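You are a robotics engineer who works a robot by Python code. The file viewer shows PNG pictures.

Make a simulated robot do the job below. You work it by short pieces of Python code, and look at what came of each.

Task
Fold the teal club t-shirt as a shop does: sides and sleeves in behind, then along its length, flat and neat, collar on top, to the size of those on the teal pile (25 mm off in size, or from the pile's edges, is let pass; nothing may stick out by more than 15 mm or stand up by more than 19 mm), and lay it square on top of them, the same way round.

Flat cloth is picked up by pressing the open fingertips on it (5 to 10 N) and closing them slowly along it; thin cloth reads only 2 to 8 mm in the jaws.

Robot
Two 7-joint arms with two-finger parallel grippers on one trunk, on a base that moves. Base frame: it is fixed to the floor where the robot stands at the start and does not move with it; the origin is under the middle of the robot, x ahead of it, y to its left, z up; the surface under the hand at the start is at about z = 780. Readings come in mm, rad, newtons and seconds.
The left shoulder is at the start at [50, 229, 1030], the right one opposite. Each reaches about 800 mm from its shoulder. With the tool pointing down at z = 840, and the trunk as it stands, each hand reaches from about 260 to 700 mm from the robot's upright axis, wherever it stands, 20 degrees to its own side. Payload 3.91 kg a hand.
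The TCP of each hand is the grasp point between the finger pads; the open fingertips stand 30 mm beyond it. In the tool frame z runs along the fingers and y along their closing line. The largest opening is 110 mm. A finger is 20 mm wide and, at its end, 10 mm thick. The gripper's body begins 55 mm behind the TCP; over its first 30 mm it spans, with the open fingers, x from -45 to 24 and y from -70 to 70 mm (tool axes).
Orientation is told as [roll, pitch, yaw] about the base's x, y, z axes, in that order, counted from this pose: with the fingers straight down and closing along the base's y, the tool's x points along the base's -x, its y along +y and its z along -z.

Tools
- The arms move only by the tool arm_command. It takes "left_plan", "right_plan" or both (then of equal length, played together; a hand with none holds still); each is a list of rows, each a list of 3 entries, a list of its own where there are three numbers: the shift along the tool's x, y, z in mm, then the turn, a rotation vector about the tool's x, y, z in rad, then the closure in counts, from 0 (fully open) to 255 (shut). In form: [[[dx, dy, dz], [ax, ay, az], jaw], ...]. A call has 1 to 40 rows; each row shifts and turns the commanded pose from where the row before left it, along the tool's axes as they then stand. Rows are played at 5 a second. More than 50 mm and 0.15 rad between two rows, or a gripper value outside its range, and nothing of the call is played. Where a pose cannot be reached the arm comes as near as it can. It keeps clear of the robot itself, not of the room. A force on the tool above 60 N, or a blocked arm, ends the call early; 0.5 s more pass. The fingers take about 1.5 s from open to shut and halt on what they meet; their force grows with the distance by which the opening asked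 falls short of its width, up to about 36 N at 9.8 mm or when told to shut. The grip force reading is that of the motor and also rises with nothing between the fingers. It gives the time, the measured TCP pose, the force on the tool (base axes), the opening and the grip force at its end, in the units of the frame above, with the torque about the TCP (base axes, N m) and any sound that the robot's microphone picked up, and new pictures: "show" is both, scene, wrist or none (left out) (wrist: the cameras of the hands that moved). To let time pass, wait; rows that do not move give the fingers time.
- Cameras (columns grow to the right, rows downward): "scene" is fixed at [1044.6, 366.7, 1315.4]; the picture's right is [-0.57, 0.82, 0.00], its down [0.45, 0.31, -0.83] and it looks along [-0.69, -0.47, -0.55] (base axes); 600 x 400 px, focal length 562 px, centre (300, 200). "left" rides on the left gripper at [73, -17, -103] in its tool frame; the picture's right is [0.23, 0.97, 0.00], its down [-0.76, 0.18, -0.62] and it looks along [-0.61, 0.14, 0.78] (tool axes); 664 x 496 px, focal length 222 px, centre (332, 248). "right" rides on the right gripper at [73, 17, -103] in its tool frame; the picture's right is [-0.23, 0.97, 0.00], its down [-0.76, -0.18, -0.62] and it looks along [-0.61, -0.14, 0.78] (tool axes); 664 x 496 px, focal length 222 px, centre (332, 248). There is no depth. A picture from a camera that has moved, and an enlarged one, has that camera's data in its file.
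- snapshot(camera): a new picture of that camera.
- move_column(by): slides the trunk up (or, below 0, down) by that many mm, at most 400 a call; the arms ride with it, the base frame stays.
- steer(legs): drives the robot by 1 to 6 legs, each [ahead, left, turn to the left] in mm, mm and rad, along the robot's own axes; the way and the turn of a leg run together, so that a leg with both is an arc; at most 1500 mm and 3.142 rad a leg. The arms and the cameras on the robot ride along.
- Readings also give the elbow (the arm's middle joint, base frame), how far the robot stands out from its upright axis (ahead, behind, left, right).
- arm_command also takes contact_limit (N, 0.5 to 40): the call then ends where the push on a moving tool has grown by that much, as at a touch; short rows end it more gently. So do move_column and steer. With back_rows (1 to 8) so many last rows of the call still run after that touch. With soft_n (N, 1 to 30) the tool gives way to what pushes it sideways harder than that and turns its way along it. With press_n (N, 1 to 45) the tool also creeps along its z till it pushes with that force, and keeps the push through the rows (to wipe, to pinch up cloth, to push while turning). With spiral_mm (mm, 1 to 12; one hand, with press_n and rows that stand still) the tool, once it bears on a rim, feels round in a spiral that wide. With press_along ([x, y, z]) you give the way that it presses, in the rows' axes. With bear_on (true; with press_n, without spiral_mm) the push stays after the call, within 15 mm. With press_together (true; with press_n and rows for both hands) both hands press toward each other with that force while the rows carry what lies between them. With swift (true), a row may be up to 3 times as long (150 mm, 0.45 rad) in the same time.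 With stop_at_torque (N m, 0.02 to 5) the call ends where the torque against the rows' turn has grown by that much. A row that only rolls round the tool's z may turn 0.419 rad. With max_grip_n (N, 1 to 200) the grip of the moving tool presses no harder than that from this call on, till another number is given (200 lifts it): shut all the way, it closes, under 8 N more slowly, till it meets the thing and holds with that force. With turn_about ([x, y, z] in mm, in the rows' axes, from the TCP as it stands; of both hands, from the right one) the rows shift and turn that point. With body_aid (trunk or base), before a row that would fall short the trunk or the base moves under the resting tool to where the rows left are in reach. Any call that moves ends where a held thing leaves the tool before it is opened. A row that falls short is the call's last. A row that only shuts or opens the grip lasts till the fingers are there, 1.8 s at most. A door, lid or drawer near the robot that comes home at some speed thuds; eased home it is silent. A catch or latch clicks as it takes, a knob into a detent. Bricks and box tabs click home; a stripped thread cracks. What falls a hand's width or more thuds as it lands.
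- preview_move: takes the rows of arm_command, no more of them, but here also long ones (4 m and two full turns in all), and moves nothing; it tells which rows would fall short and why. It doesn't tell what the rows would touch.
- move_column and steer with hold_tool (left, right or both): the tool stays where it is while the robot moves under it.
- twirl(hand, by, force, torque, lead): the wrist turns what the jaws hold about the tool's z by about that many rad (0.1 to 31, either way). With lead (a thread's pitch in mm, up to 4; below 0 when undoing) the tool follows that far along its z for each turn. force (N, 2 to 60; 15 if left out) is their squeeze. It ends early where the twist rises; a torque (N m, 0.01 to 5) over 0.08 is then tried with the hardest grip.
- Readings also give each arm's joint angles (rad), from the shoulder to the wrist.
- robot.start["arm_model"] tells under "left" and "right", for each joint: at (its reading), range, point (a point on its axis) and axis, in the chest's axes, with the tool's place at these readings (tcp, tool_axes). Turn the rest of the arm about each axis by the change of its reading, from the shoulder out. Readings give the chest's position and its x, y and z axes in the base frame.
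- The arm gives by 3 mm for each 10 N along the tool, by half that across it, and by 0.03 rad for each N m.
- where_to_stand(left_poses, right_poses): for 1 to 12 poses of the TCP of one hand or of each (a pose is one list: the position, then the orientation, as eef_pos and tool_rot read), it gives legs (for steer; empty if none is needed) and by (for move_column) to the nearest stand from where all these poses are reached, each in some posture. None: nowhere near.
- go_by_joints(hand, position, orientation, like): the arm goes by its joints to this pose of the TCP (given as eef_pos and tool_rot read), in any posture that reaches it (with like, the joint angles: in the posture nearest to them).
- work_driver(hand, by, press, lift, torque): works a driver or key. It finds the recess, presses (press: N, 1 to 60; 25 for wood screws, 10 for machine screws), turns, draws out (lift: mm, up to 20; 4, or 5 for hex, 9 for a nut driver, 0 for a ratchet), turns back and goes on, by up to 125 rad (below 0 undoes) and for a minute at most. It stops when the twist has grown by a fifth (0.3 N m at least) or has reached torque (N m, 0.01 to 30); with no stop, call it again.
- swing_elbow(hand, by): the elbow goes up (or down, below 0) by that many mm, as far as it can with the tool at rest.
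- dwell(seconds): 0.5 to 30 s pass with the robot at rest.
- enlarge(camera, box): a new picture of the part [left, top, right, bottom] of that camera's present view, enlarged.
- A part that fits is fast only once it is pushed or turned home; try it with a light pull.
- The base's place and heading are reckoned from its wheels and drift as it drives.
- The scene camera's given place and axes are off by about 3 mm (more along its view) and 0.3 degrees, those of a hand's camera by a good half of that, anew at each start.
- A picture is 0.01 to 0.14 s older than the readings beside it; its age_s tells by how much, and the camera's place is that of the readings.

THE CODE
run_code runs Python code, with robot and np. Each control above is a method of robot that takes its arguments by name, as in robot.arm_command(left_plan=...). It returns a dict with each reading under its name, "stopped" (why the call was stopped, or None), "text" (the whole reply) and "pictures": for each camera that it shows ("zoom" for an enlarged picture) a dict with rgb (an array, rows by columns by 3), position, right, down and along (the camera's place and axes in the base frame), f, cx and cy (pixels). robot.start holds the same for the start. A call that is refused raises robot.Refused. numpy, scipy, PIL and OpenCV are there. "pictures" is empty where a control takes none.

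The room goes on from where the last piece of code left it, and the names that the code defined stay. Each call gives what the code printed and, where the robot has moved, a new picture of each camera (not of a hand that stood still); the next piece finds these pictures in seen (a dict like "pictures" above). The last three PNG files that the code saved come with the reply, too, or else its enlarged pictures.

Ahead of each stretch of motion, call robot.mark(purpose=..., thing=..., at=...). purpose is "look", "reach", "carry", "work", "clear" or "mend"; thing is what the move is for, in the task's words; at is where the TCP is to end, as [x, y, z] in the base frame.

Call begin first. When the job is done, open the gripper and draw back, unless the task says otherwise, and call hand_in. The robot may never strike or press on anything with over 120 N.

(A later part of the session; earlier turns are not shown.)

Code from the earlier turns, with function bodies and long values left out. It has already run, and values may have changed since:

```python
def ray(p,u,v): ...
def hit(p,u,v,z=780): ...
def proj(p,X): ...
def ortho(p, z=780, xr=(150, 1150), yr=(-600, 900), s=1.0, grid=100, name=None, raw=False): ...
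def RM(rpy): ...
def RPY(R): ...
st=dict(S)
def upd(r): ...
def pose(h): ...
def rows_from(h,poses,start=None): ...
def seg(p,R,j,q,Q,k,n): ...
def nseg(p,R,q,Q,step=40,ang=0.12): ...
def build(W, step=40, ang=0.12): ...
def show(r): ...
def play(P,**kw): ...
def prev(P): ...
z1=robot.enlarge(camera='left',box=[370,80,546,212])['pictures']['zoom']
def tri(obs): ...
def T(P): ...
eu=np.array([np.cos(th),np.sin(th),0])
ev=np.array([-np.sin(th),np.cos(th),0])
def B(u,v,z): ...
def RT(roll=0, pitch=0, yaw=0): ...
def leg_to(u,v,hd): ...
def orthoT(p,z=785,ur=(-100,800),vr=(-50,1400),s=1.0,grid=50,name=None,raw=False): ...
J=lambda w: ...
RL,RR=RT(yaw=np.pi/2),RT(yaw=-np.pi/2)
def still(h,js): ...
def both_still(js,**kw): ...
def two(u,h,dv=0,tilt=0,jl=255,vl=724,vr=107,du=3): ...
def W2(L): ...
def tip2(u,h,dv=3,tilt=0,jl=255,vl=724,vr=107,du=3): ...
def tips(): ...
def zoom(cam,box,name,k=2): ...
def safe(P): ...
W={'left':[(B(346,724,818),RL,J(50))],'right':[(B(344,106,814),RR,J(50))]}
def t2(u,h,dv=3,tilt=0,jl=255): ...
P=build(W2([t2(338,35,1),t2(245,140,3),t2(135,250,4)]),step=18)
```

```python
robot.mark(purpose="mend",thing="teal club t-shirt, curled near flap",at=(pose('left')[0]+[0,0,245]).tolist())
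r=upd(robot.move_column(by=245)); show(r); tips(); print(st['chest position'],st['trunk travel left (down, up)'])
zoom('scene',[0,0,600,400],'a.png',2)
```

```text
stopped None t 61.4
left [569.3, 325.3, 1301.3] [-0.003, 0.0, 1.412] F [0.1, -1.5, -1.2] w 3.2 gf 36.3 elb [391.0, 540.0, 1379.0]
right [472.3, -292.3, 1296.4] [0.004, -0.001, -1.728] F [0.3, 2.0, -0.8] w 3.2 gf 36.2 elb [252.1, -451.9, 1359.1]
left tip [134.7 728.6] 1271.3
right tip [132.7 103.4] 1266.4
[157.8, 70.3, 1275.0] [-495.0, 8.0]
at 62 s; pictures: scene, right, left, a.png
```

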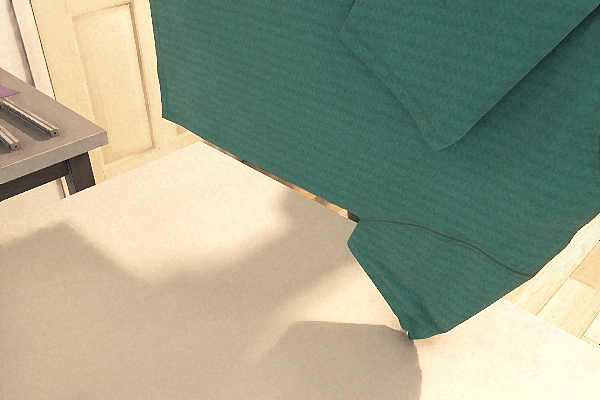

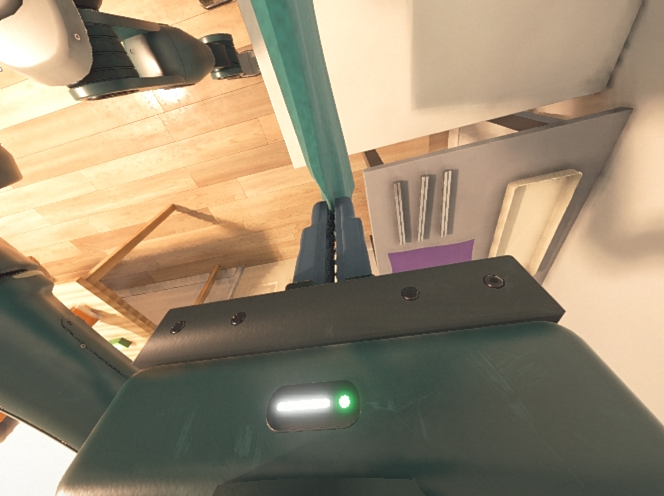

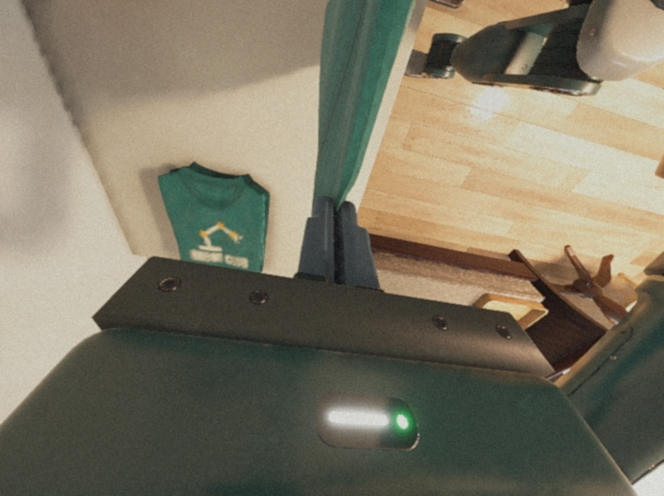

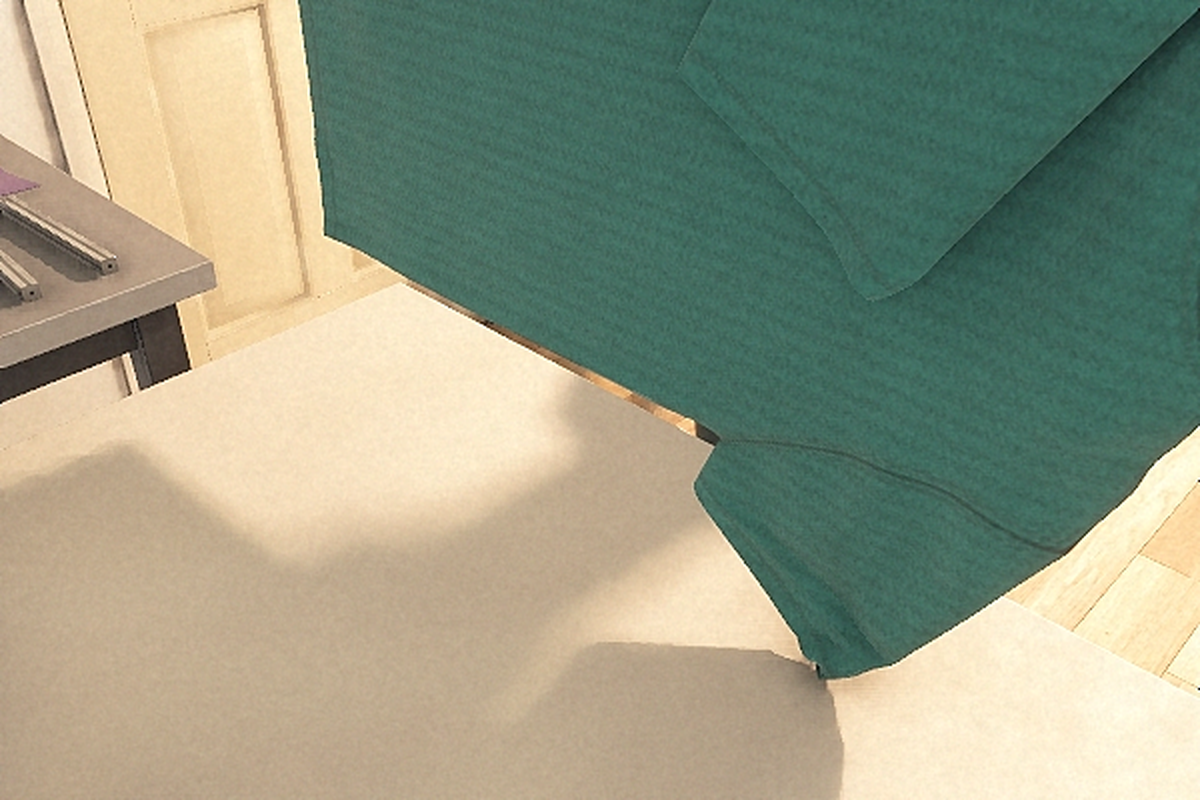

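```python
P=build(W2([t2(150,525,4),t2(215,540,4)]),step=18)
if safe(P):
    robot.mark(purpose="mend",thing="teal club t-shirt, bunched sleeve tip",at=P['left'][-1][0].tolist())
    r=play(P,show='both'); tips()
    zoom('scene',[270,200,510,360],'a.png',2)
    zp=zoom('left',[130,140,330,290],'c.png',1.8)
```

```text
every row is in reach
stopped None t 67.1
left [650.2, 311.8, 1351.4] [0.004, -0.002, 1.422] F [0.1, -1.8, -0.9] w 3.2 gf 35.5 elb [427.9, 482.1, 1430.9]
right [552.6, -306.3, 1348.4] [-0.004, -0.002, -1.726] F [0.5, 1.5, -0.2] w 3.2 gf 36.1 elb [290.1, -405.0, 1432.1]
left tip [216.5 727.7] 1321.4
right tip [214.  101.8] 1318.4
at 68 s; pictures: scene, right, left, a.png, c.png
```

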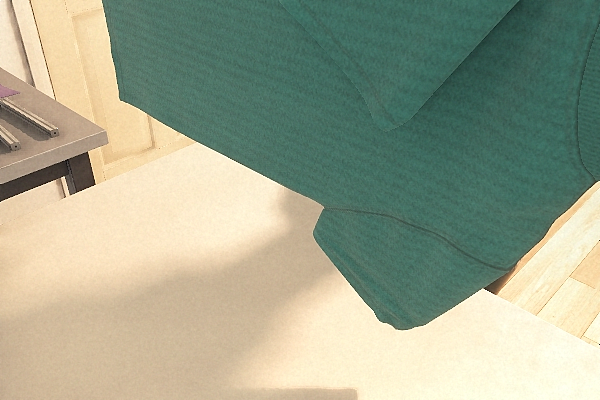

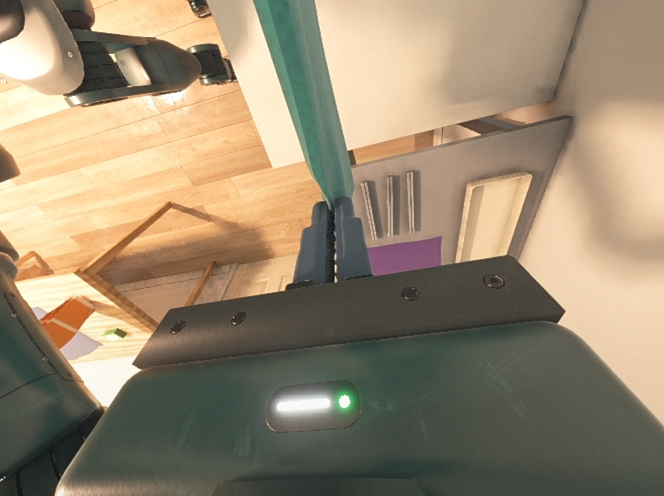

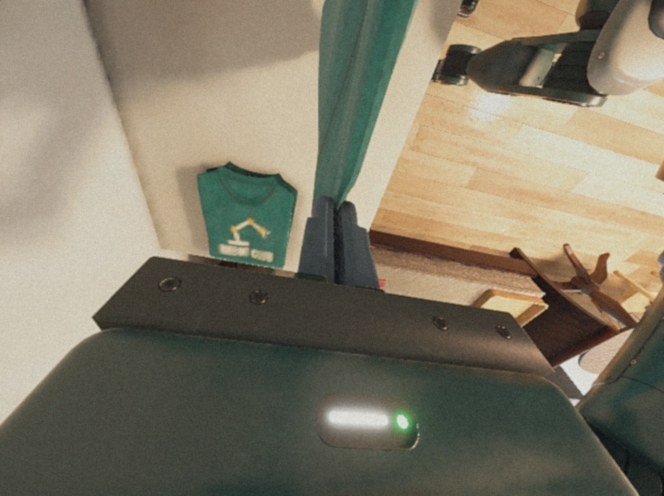

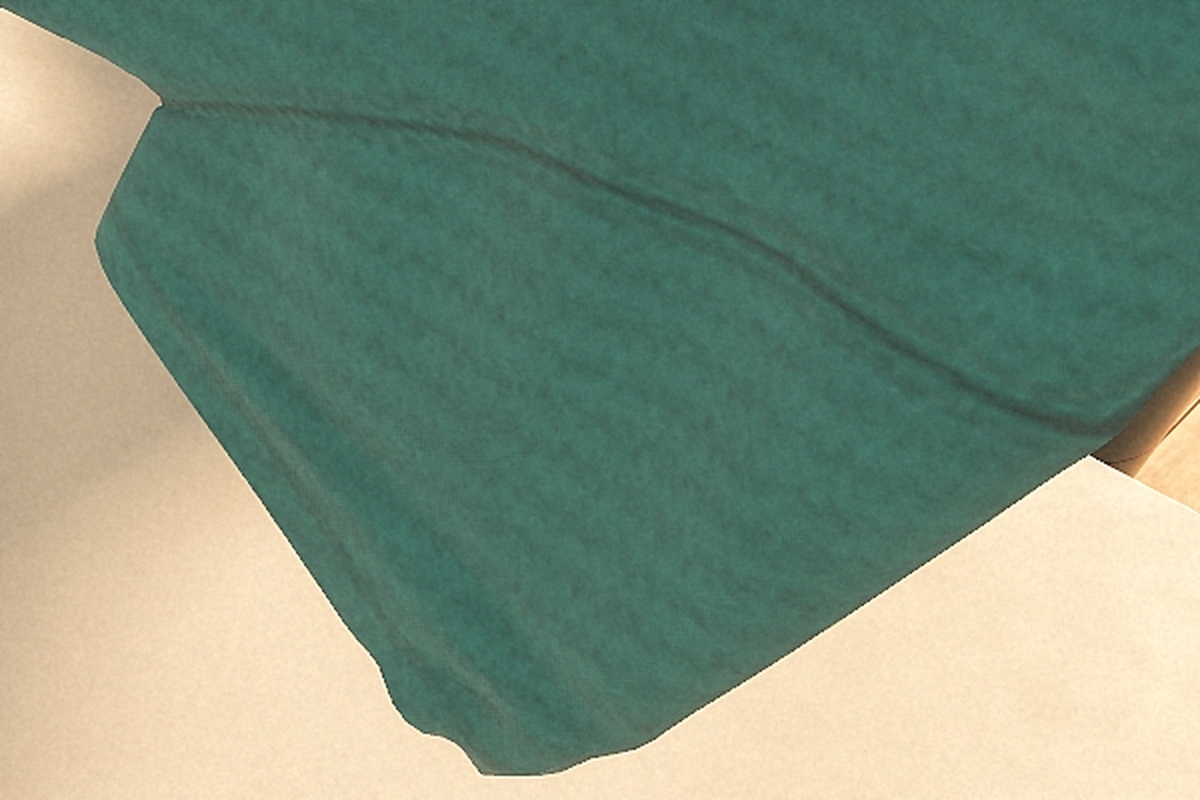

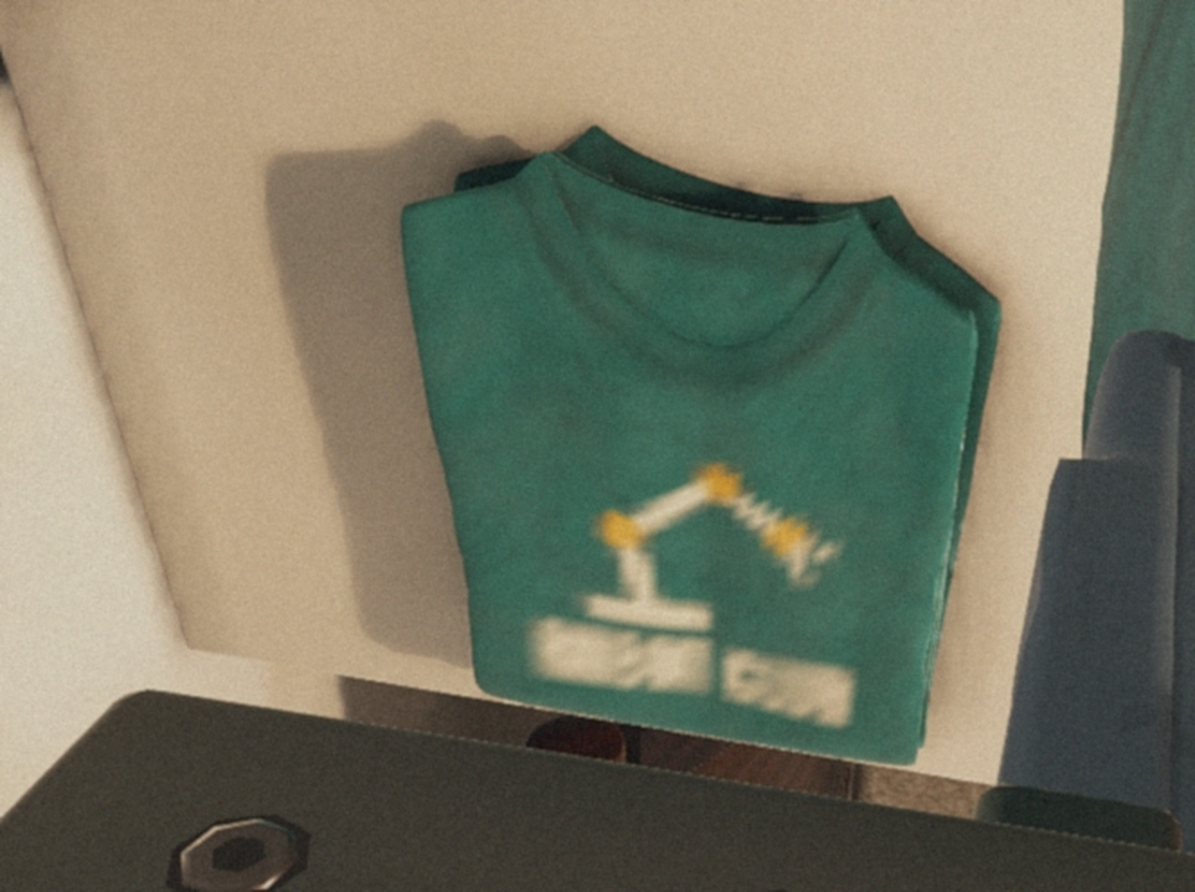

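```python
def hitu(p,px,py,u):
    d=ray(p,px,py); t=(B(u,0,0)-p['position'])@eu/(d@eu); X=p['position']+t*d; return T(X),round(X[2],1)
Sc2=seen['scene']
for n,q in dict(hemcorner=(120,100),mid=(220,152),armpit=(324,207),slv1=(313,233),tip=(400,330),fartip=(386,132)).items(): print(n,hitu(Sc2,*q,208),hitu(Sc2,*q,225))
for n,a,b in(('fartip',(71,553),(546,152)),('neartip',(292,292),(859,212)),('farsh',(67,684),(402,208)),('nearsh',(527,217),(974,314)),('y1',(518,696),(618,528)),('y2',(533,586),(718,484)),('nearfold',(1233,552),(914,764)),('farfold',(597,872),(478,690)),('tbl',(413,957),(188,647))):
    X,e=tri([(z1,a[0]/2,a[1]/2),(zp,b[0]/1.8,b[1]/1.8)]); print(n,T(X),X[2],e)
orthoT(zp,z=830,ur=(200,650),vr=(880,1380),s=2,name='oP.png')
```

```text
hemcorner (array([208. ,  99.8]), np.float64(973.3)) (array([225. , 132.1]), np.float64(988.2))
mid (array([208. , 333.7]), np.float64(971.4)) (array([225. , 355.8]), np.float64(986.4))
armpit (array([208. , 510.3]), np.float64(968.7)) (array([225. , 524.7]), np.float64(983.8))
slv1 (array([208. , 494.7]), np.float64(925.1)) (array([225. , 509.8]), np.float64(942.1))
tip (array([208. , 623.9]), np.float64(859.5)) (array([225. , 633.4]), np.float64(879.4))
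fartip (array([208. , 581.9]), np.float64(1084.7)) (array([225. , 593.2]), np.float64(1094.7))
fartip [490.3 934.1] 812.6 [0.1, 0.1]
neartip [341.7 929.4] 815.0 [1.3, 1.3]
farsh [555.8 972.8] 822.9 [0.6, 0.6]
nearsh [278.8 965.7] 826.7 [2.8, 2.8]
y1 [ 459.8 1139. ] 827.2 [0.5, 0.5]
y2 [ 405.4 1095.6] 825.5 [0.9, 0.9]
nearfold [ 278.9 1289.3] 822.9 [0.6, 0.6]
farfold [ 547.8 1277. ] 830.6 [2.5, 2.5]
tbl [ 762.5 1346.1] 768.4 [0.8, 0.8]
at 68 s; pictures: oP.png
```

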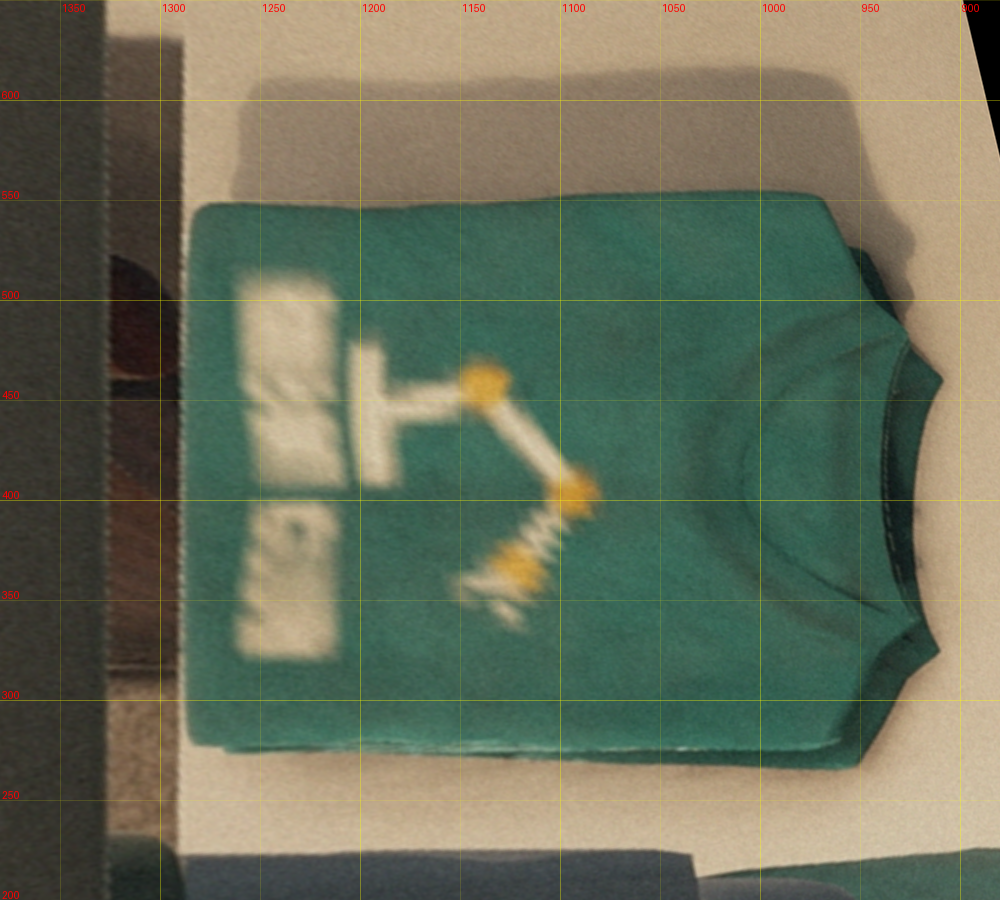

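```python
P=build(W2([t2(300,525,4),t2(365,500,4),t2(368,486,4),t2(300,464,4),t2(222,388,4)]),step=16)
print(len(P['left']))
if safe(P):
    robot.mark(purpose="work",thing="teal club t-shirt, lay near sleeve flat",at=P['left'][-1][0].tolist())
    r=play(P,show='both'); tips()
    zoom('scene',[0,0,600,400],'a.png',2)
```

```text
24
every row is in reach
stopped None t 75.2
left [655.3, 312.3, 1200.4] [0.0, -0.004, 1.415] F [-0.1, -1.3, -0.6] w 3.2 gf 36.1 elb [432.1, 513.1, 1374.9]
right [557.9, -306.2, 1196.0] [0.005, 0.002, -1.724] F [0.3, 2.1, -0.2] w 3.2 gf 36.1 elb [284.9, -434.8, 1376.0]
left tip [221.6 729. ] 1170.4
right tip [219.5 102.8] 1166.0
at 75 s; pictures: scene, right, left, a.png
```

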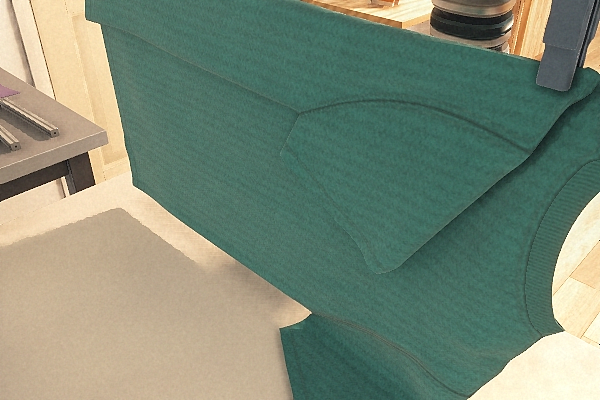

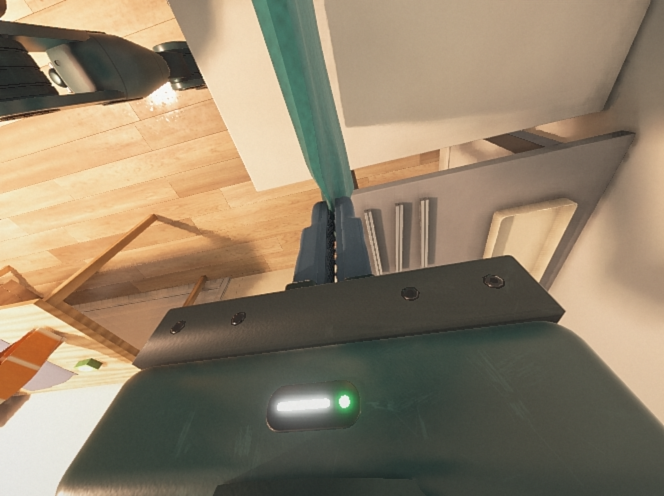

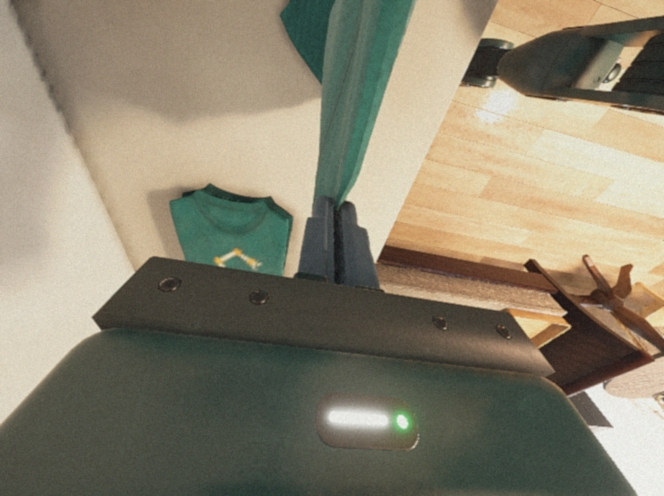

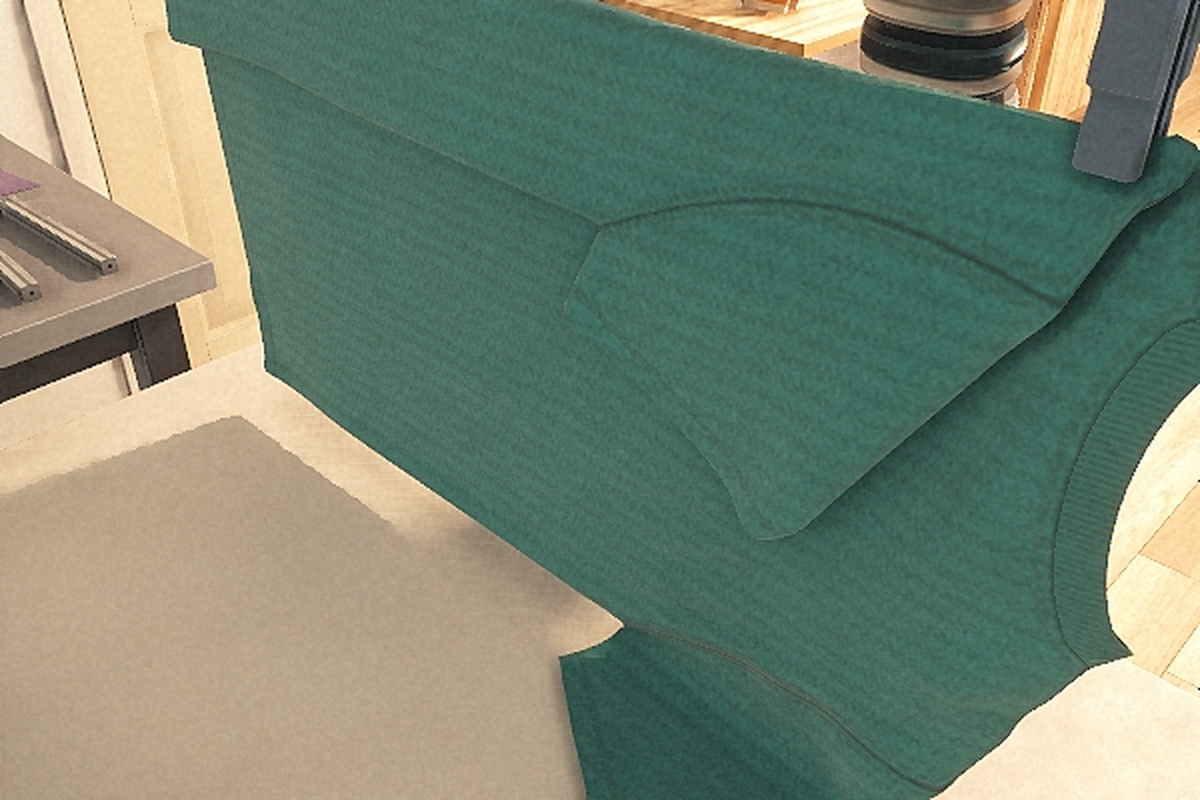

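```python
def hitv(p,px,py,v):
    d=ray(p,px,py); t=(B(0,v,0)-p['position'])@ev/(d@ev); X=p['position']+t*d; return T(X),round(X[2],1)
print(hitv(seen['scene'],133,186,80),hitv(seen['scene'],312,313,497))
zl=zoom('left',[240,0,373,100],'c.png',1.5)
P=build(W2([t2(208,370,4),t2(135,346,4),t2(100,318,4)]),step=14)
if safe(P):
    robot.mark(purpose="work",thing="teal club t-shirt, lay near side flat",at=P['left'][-1][0].tolist())
    r=play(P,show='both'); tips()
    zoom('scene',[0,0,600,400],'a.png',2)
```

```text
(array([203.6,  80. ]), np.float64(809.4)) (array([210.1, 497. ]), np.float64(800.2))
every row is in reach
stopped None t 80.9
left [534.6, 329.0, 1129.7] [-0.007, 0.004, 1.422] F [0.1, -1.5, -0.8] w 3.2 gf 36.0 elb [357.9, 573.9, 1314.0]
right [438.6, -288.5, 1127.0] [-0.004, 0.0, -1.723] F [0.5, 1.8, -0.2] w 3.2 gf 36.2 elb [200.0, -470.9, 1314.0]
left tip [ 99.9 726.9] 1099.7
right tip [ 98.6 102.1] 1097.0
at 81 s; pictures: scene, right, left, c.png, a.png
```

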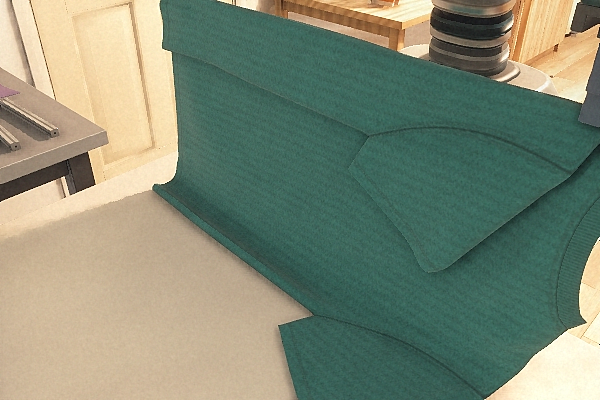

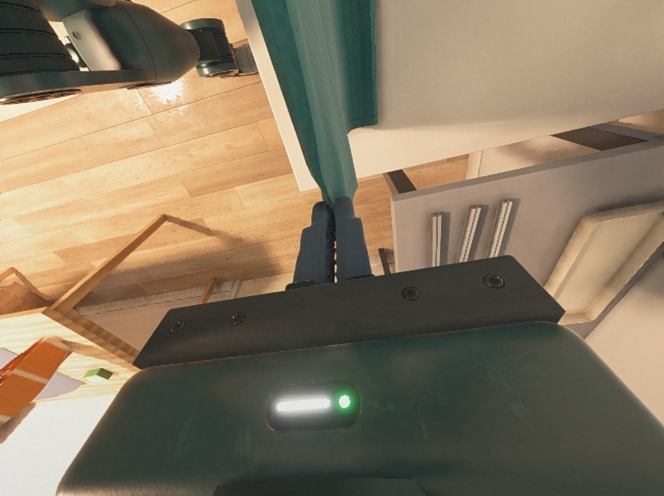

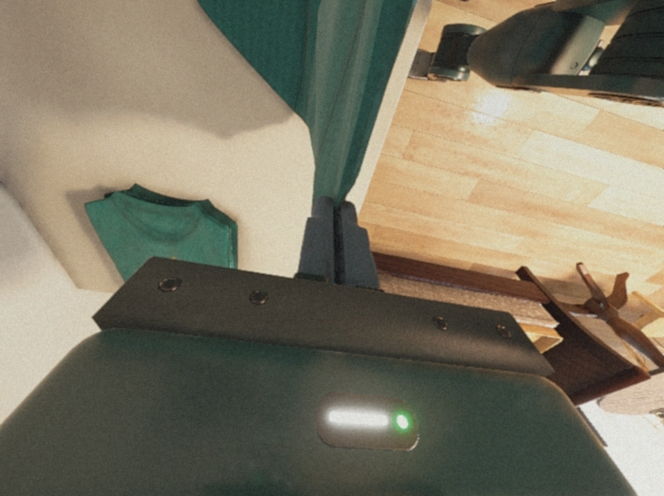

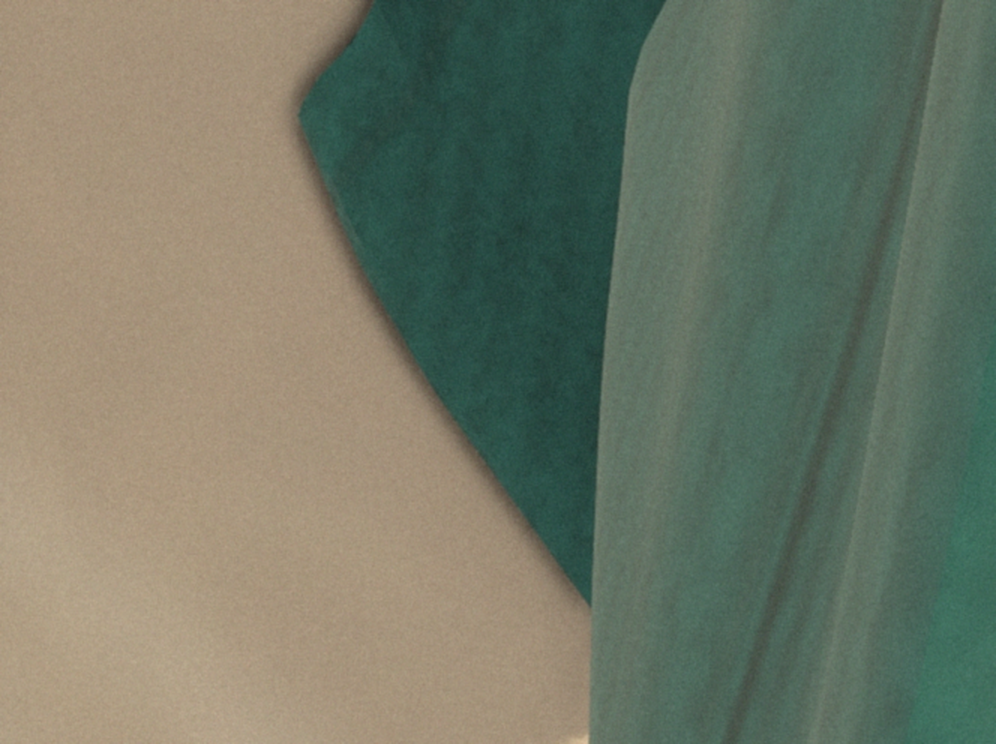

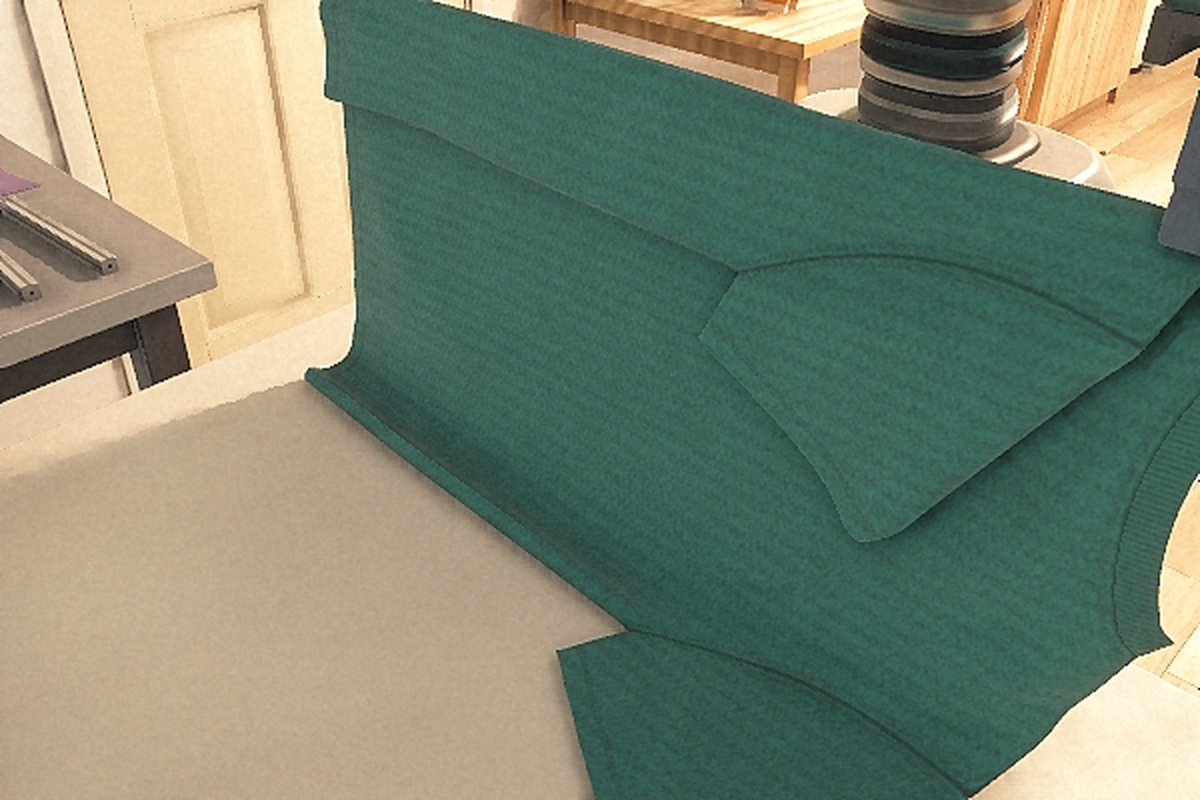

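```python
za=zoom('scene',[130,150,230,217],'a.png',2); zb=zoom('scene',[230,240,350,320],'b.png',2); zc=zoom('right',[310,70,421,153],'c.png',1.5)
Sc2=seen['scene']
for q in((153,189),(200,228),(250,267),(312,315),(278,325)): print(q,T(hit(Sc2,*q,788)))
print(T(hit(seen['right'],377,125,780)),T(hit(seen['right'],376,2,780)))
```

```text
(153, 189) [168.3  81.9]
(200, 228) [184.  233.7]
(250, 267) [193.9 361.6]
(312, 315) [203.5 491.3]
(278, 325) [246.3 471.6]
[176.2  81.1] [190.5 231.9]
at 82 s; pictures: a.png, b.png, c.png
```

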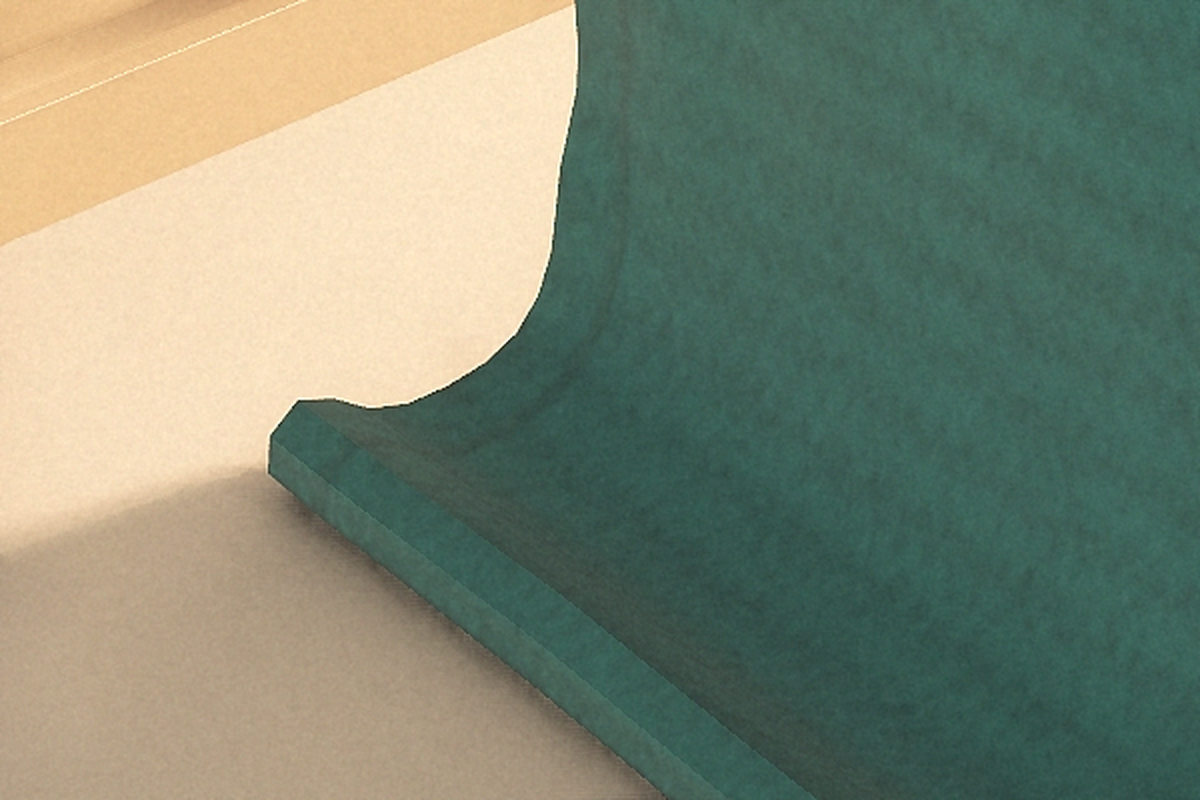

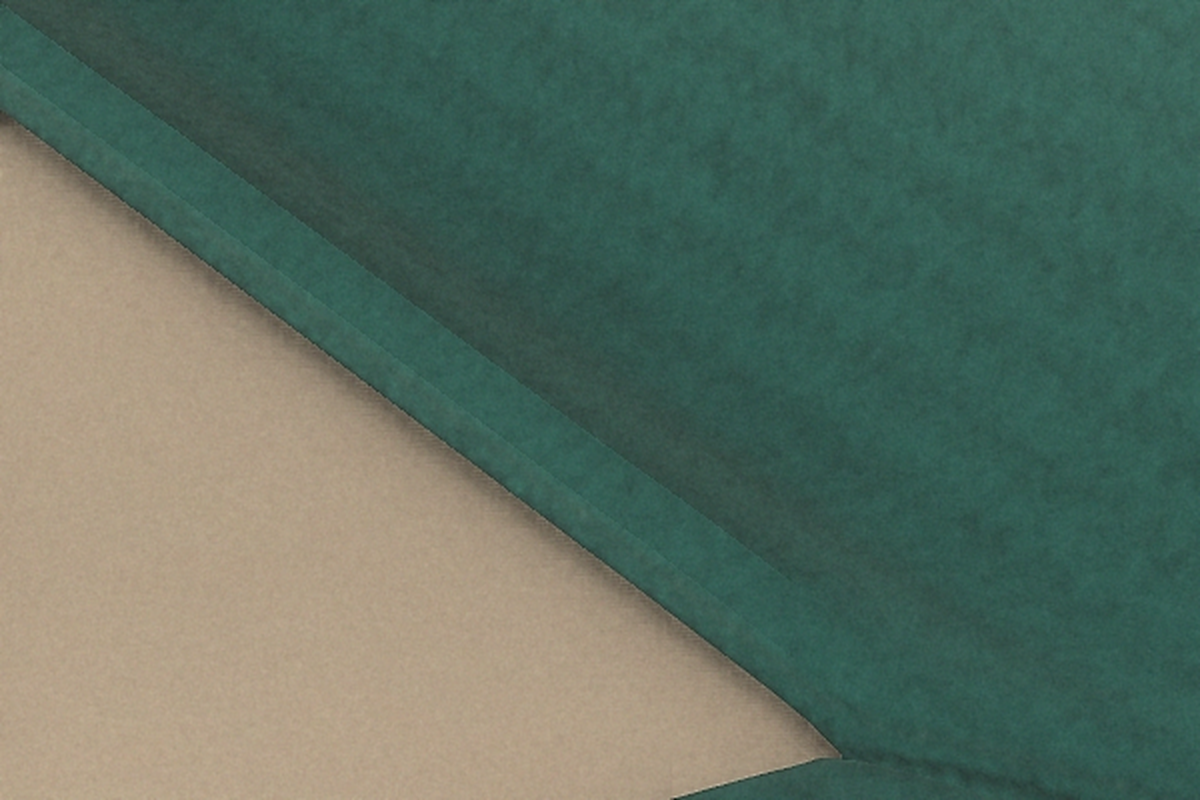

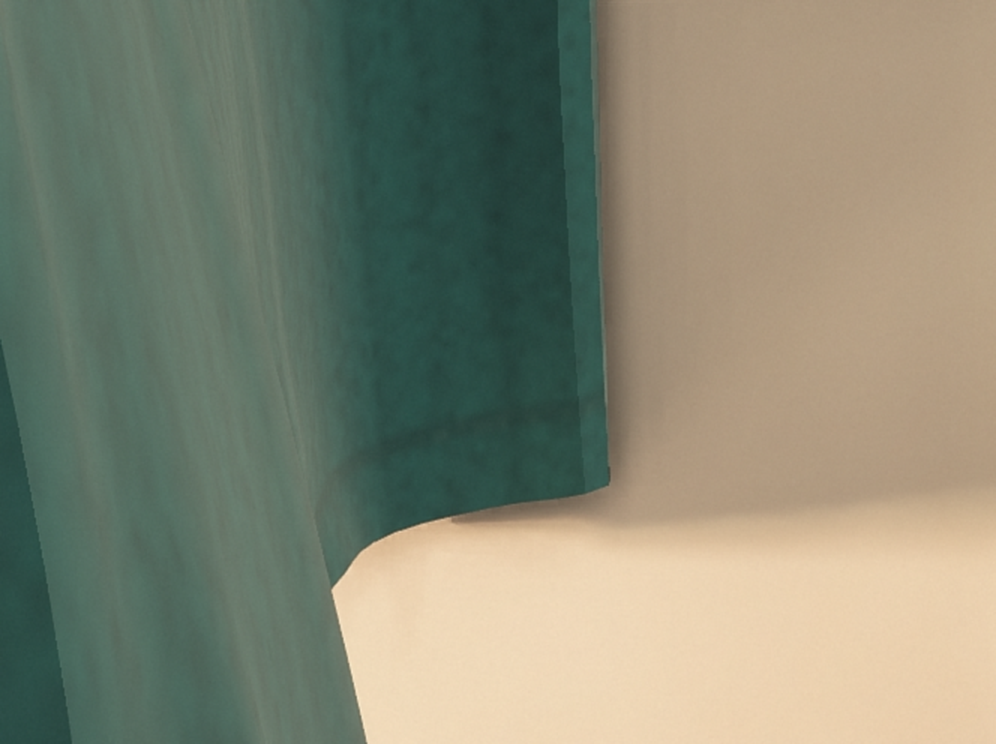

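```python
for q in((268,472),(270,435),(298,400),(335,399),(375,408),(410,403),(485,362),(520,330),(540,295),(552,250),(560,170),(577,90),(576,5)):
    print(q,hitv(za,q[0]/2,q[1]/2,80))
print('tbl',tri([(seen['scene'],199.5,141.5),(seen['right'],301,190)]), T(tri([(seen['scene'],199.5,141.5),(seen['right'],301,190)])[0]))
X=tri([(za,298/2,400/2),(zc,583/1.5,492/1.5)]); print(T(X[0]),X)
X=tri([(za,269/2,450/2),(zc,609/1.5,484/1.5)]); print(T(X[0]),X)
for q in((163,49),(172,51),(177,170),(160,2)): print(q,hitv(seen['scene'],*q,80))
```

```text
(268, 472) (array([168.9,  80. ]), np.float64(786.4))
(270, 435) (array([167.6,  80. ]), np.float64(792.2))
(298, 400) (array([162.1,  80. ]), np.float64(795.8))
(335, 399) (array([156.,  80.]), np.float64(793.2))
(375, 408) (array([149.7,  80. ]), np.float64(788.8))
(410, 403) (array([143.7,  80. ]), np.float64(787.0))
(485, 362) (array([130.,  80.]), np.float64(788.0))
(520, 330) (array([123.2,  80. ]), np.float64(790.7))
(540, 295) (array([118.9,  80. ]), np.float64(795.0))
(552, 250) (array([115.7,  80. ]), np.float64(801.5))
(560, 170) (array([112.4,  80. ]), np.float64(814.0))
(577, 90) (array([107.5,  80. ]), np.float64(825.7))
(576, 5) (array([105.7,  80. ]), np.float64(839.4))
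tbl (array([ 329.9, -375.4,  790. ]), [3.0, 3.0]) [ 4.5 -0.3]
[168.5  87.8] (array([ 505.4, -313.2,  802.2]), [1.8, 1.8])
[174.2  86.9] (array([ 510.9, -315. ,  795.8]), [2.0, 2.0])
(163, 49) (array([108.1,  80. ]), np.float64(1023.1))
(172, 51) (array([91.8, 80. ]), np.float64(1015.9))
(177, 170) (array([113.3,  80. ]), np.float64(802.4))
(160, 2) (array([102.,  80.]), np.float64(1094.8))
at 82 s; pictures: none, as the robot has not moved
```

```python
def t3(ul,ur,h,dv=4,tilt=0,jl=255):
    a,_=t2(ul,h,dv,tilt,jl); _,b=t2(ur,h,dv,tilt,jl); return a,b
P=build(W2([t3(55,80,295,3.5,0.08),t3(22,62,255,3,0.18)]),step=12)
if safe(P):
    robot.mark(purpose="work",thing="teal club t-shirt, lay near side flat",at=P['left'][-1][0].tolist())
    r=play(P,show='both'); tips()
    zoom('scene',[0,0,600,400],'a.png',2)
    orthoT(r['pictures']['scene'],z=788,ur=(0,400),vr=(0,850),s=1.5,name='oS.png')
```

```text
every row is in reach
stopped None t 84.7
left [463.0, 340.2, 1067.2] [0.183, 0.0, 1.419] F [0.2, -1.5, -0.4] w 3.2 gf 35.4 elb [334.0, 585.0, 1287.1]
right [405.1, -283.8, 1062.2] [-0.178, 0.004, -1.724] F [0.2, 1.8, -0.1] w 3.2 gf 36.0 elb [204.9, -471.0, 1304.0]
left tip [ 21.8 727.2] 1037.7
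right tip [ 59.6 101.8] 1032.7
at 85 s; pictures: scene, right, left, a.png, oS.png
```

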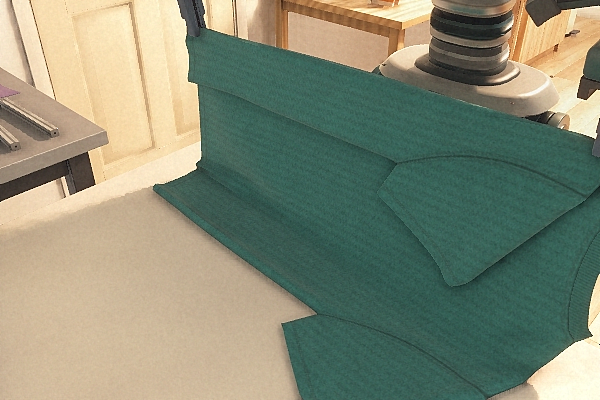

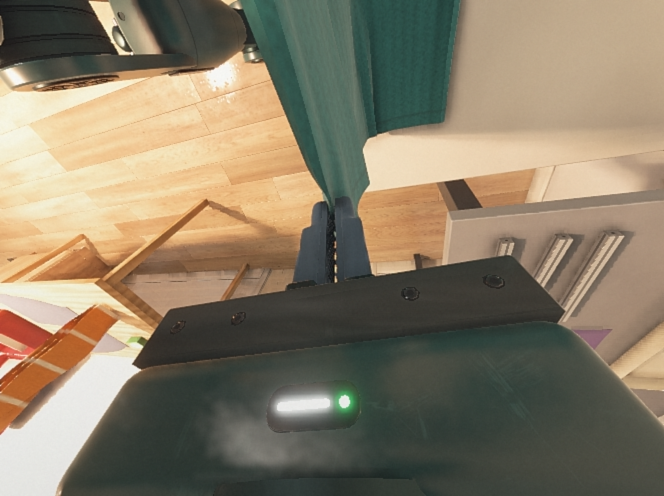

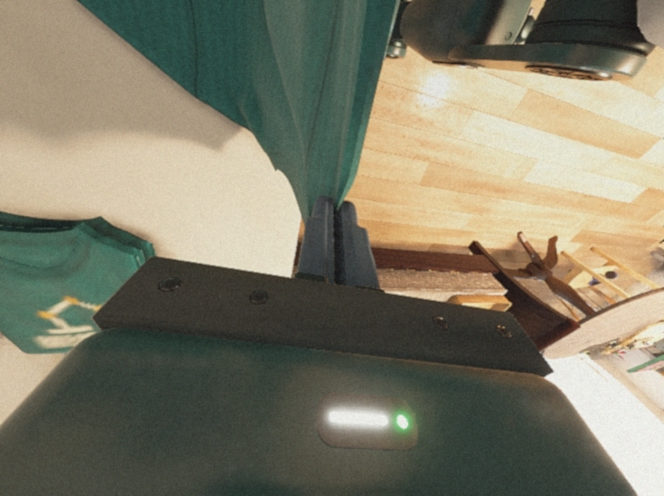

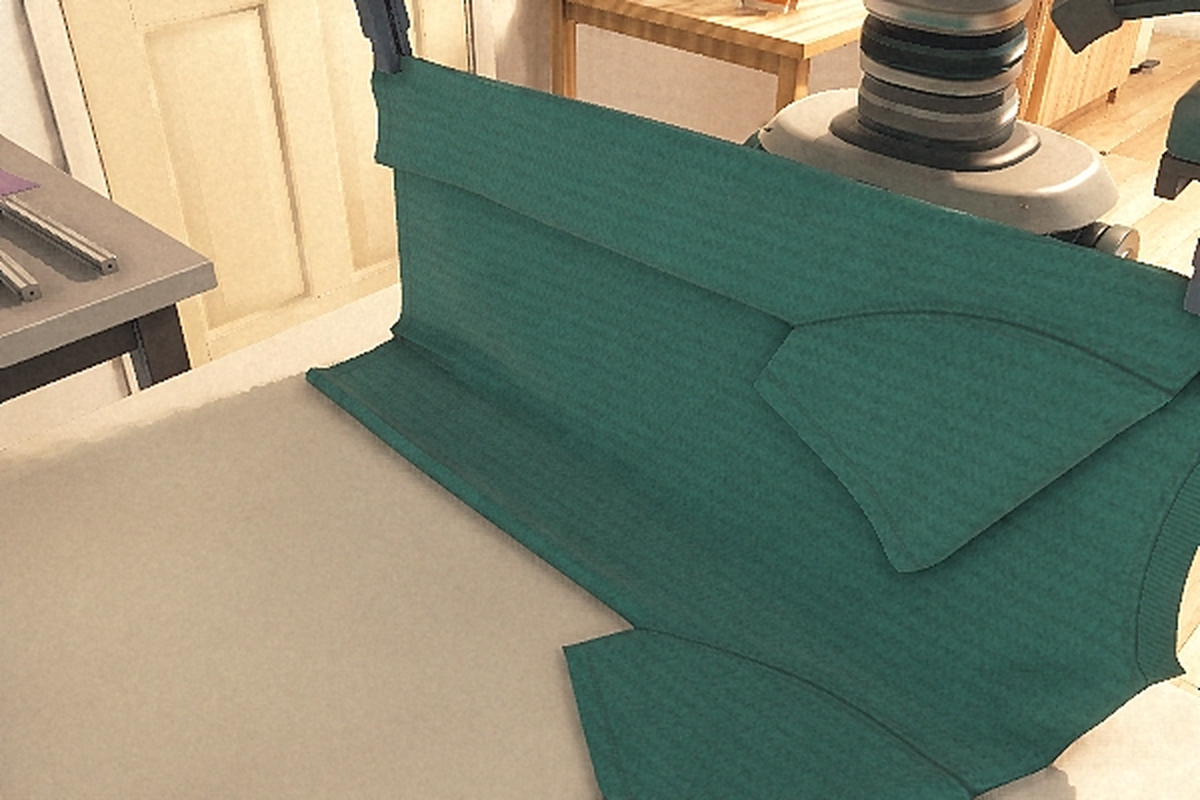

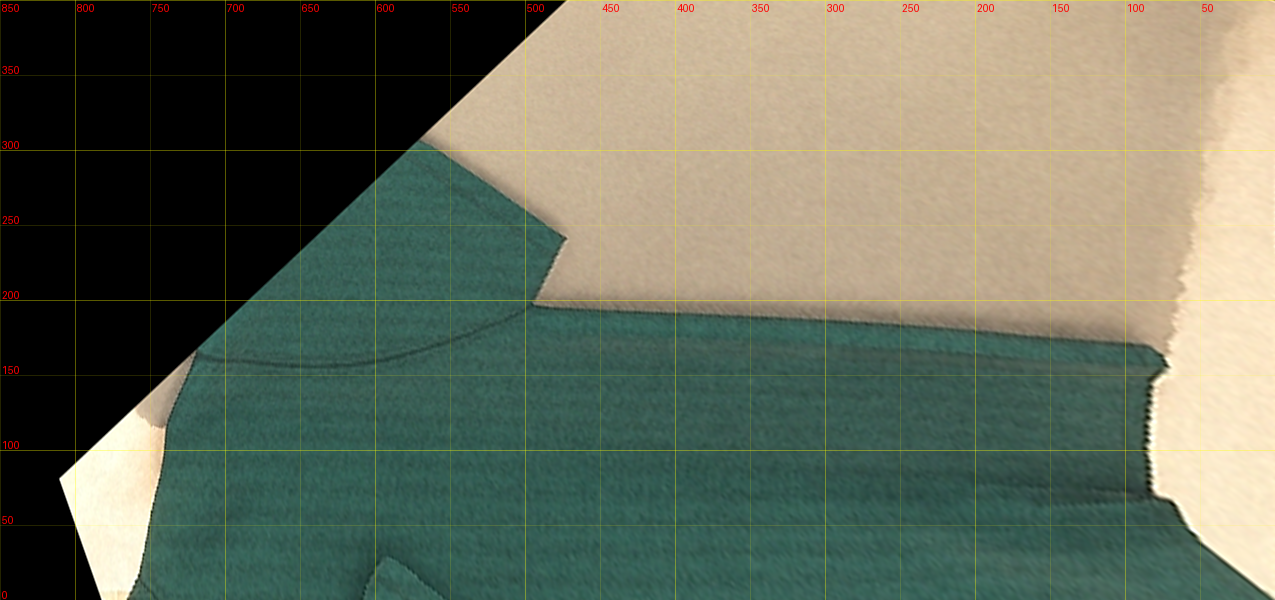

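```python
Sc2=seen['scene']
for v in(595,605,615): print('tip',hitv(Sc2,451,286,v))
print('slvcorner',hitv(Sc2,377,192,476),'armpit',hitv(Sc2,397,163,496),'hem',hitv(Sc2,188,81,82),'seam',hitv(Sc2,586,198,722))
zl=zoom('left',[200,0,440,180],'c.png',1.8)
zr=zoom('right',[220,40,460,220],'b.png',1.8)
za=zoom('scene',[360,140,600,300],'a.png',2)
```

```text
tip (array([ 33.6, 595. ]), np.float64(790.8))
tip (array([ 56.4, 605. ]), np.float64(812.0))
tip (array([ 79.3, 615. ]), np.float64(833.3))
slvcorner (array([ 57.4, 476. ]), np.float64(903.1)) armpit (array([ 47., 496.]), np.float64(951.9)) hem (array([69., 82.]), np.float64(958.9)) seam (array([ 34.6, 722. ]), np.float64(993.1))
at 86 s; pictures: c.png, b.png, a.png
```

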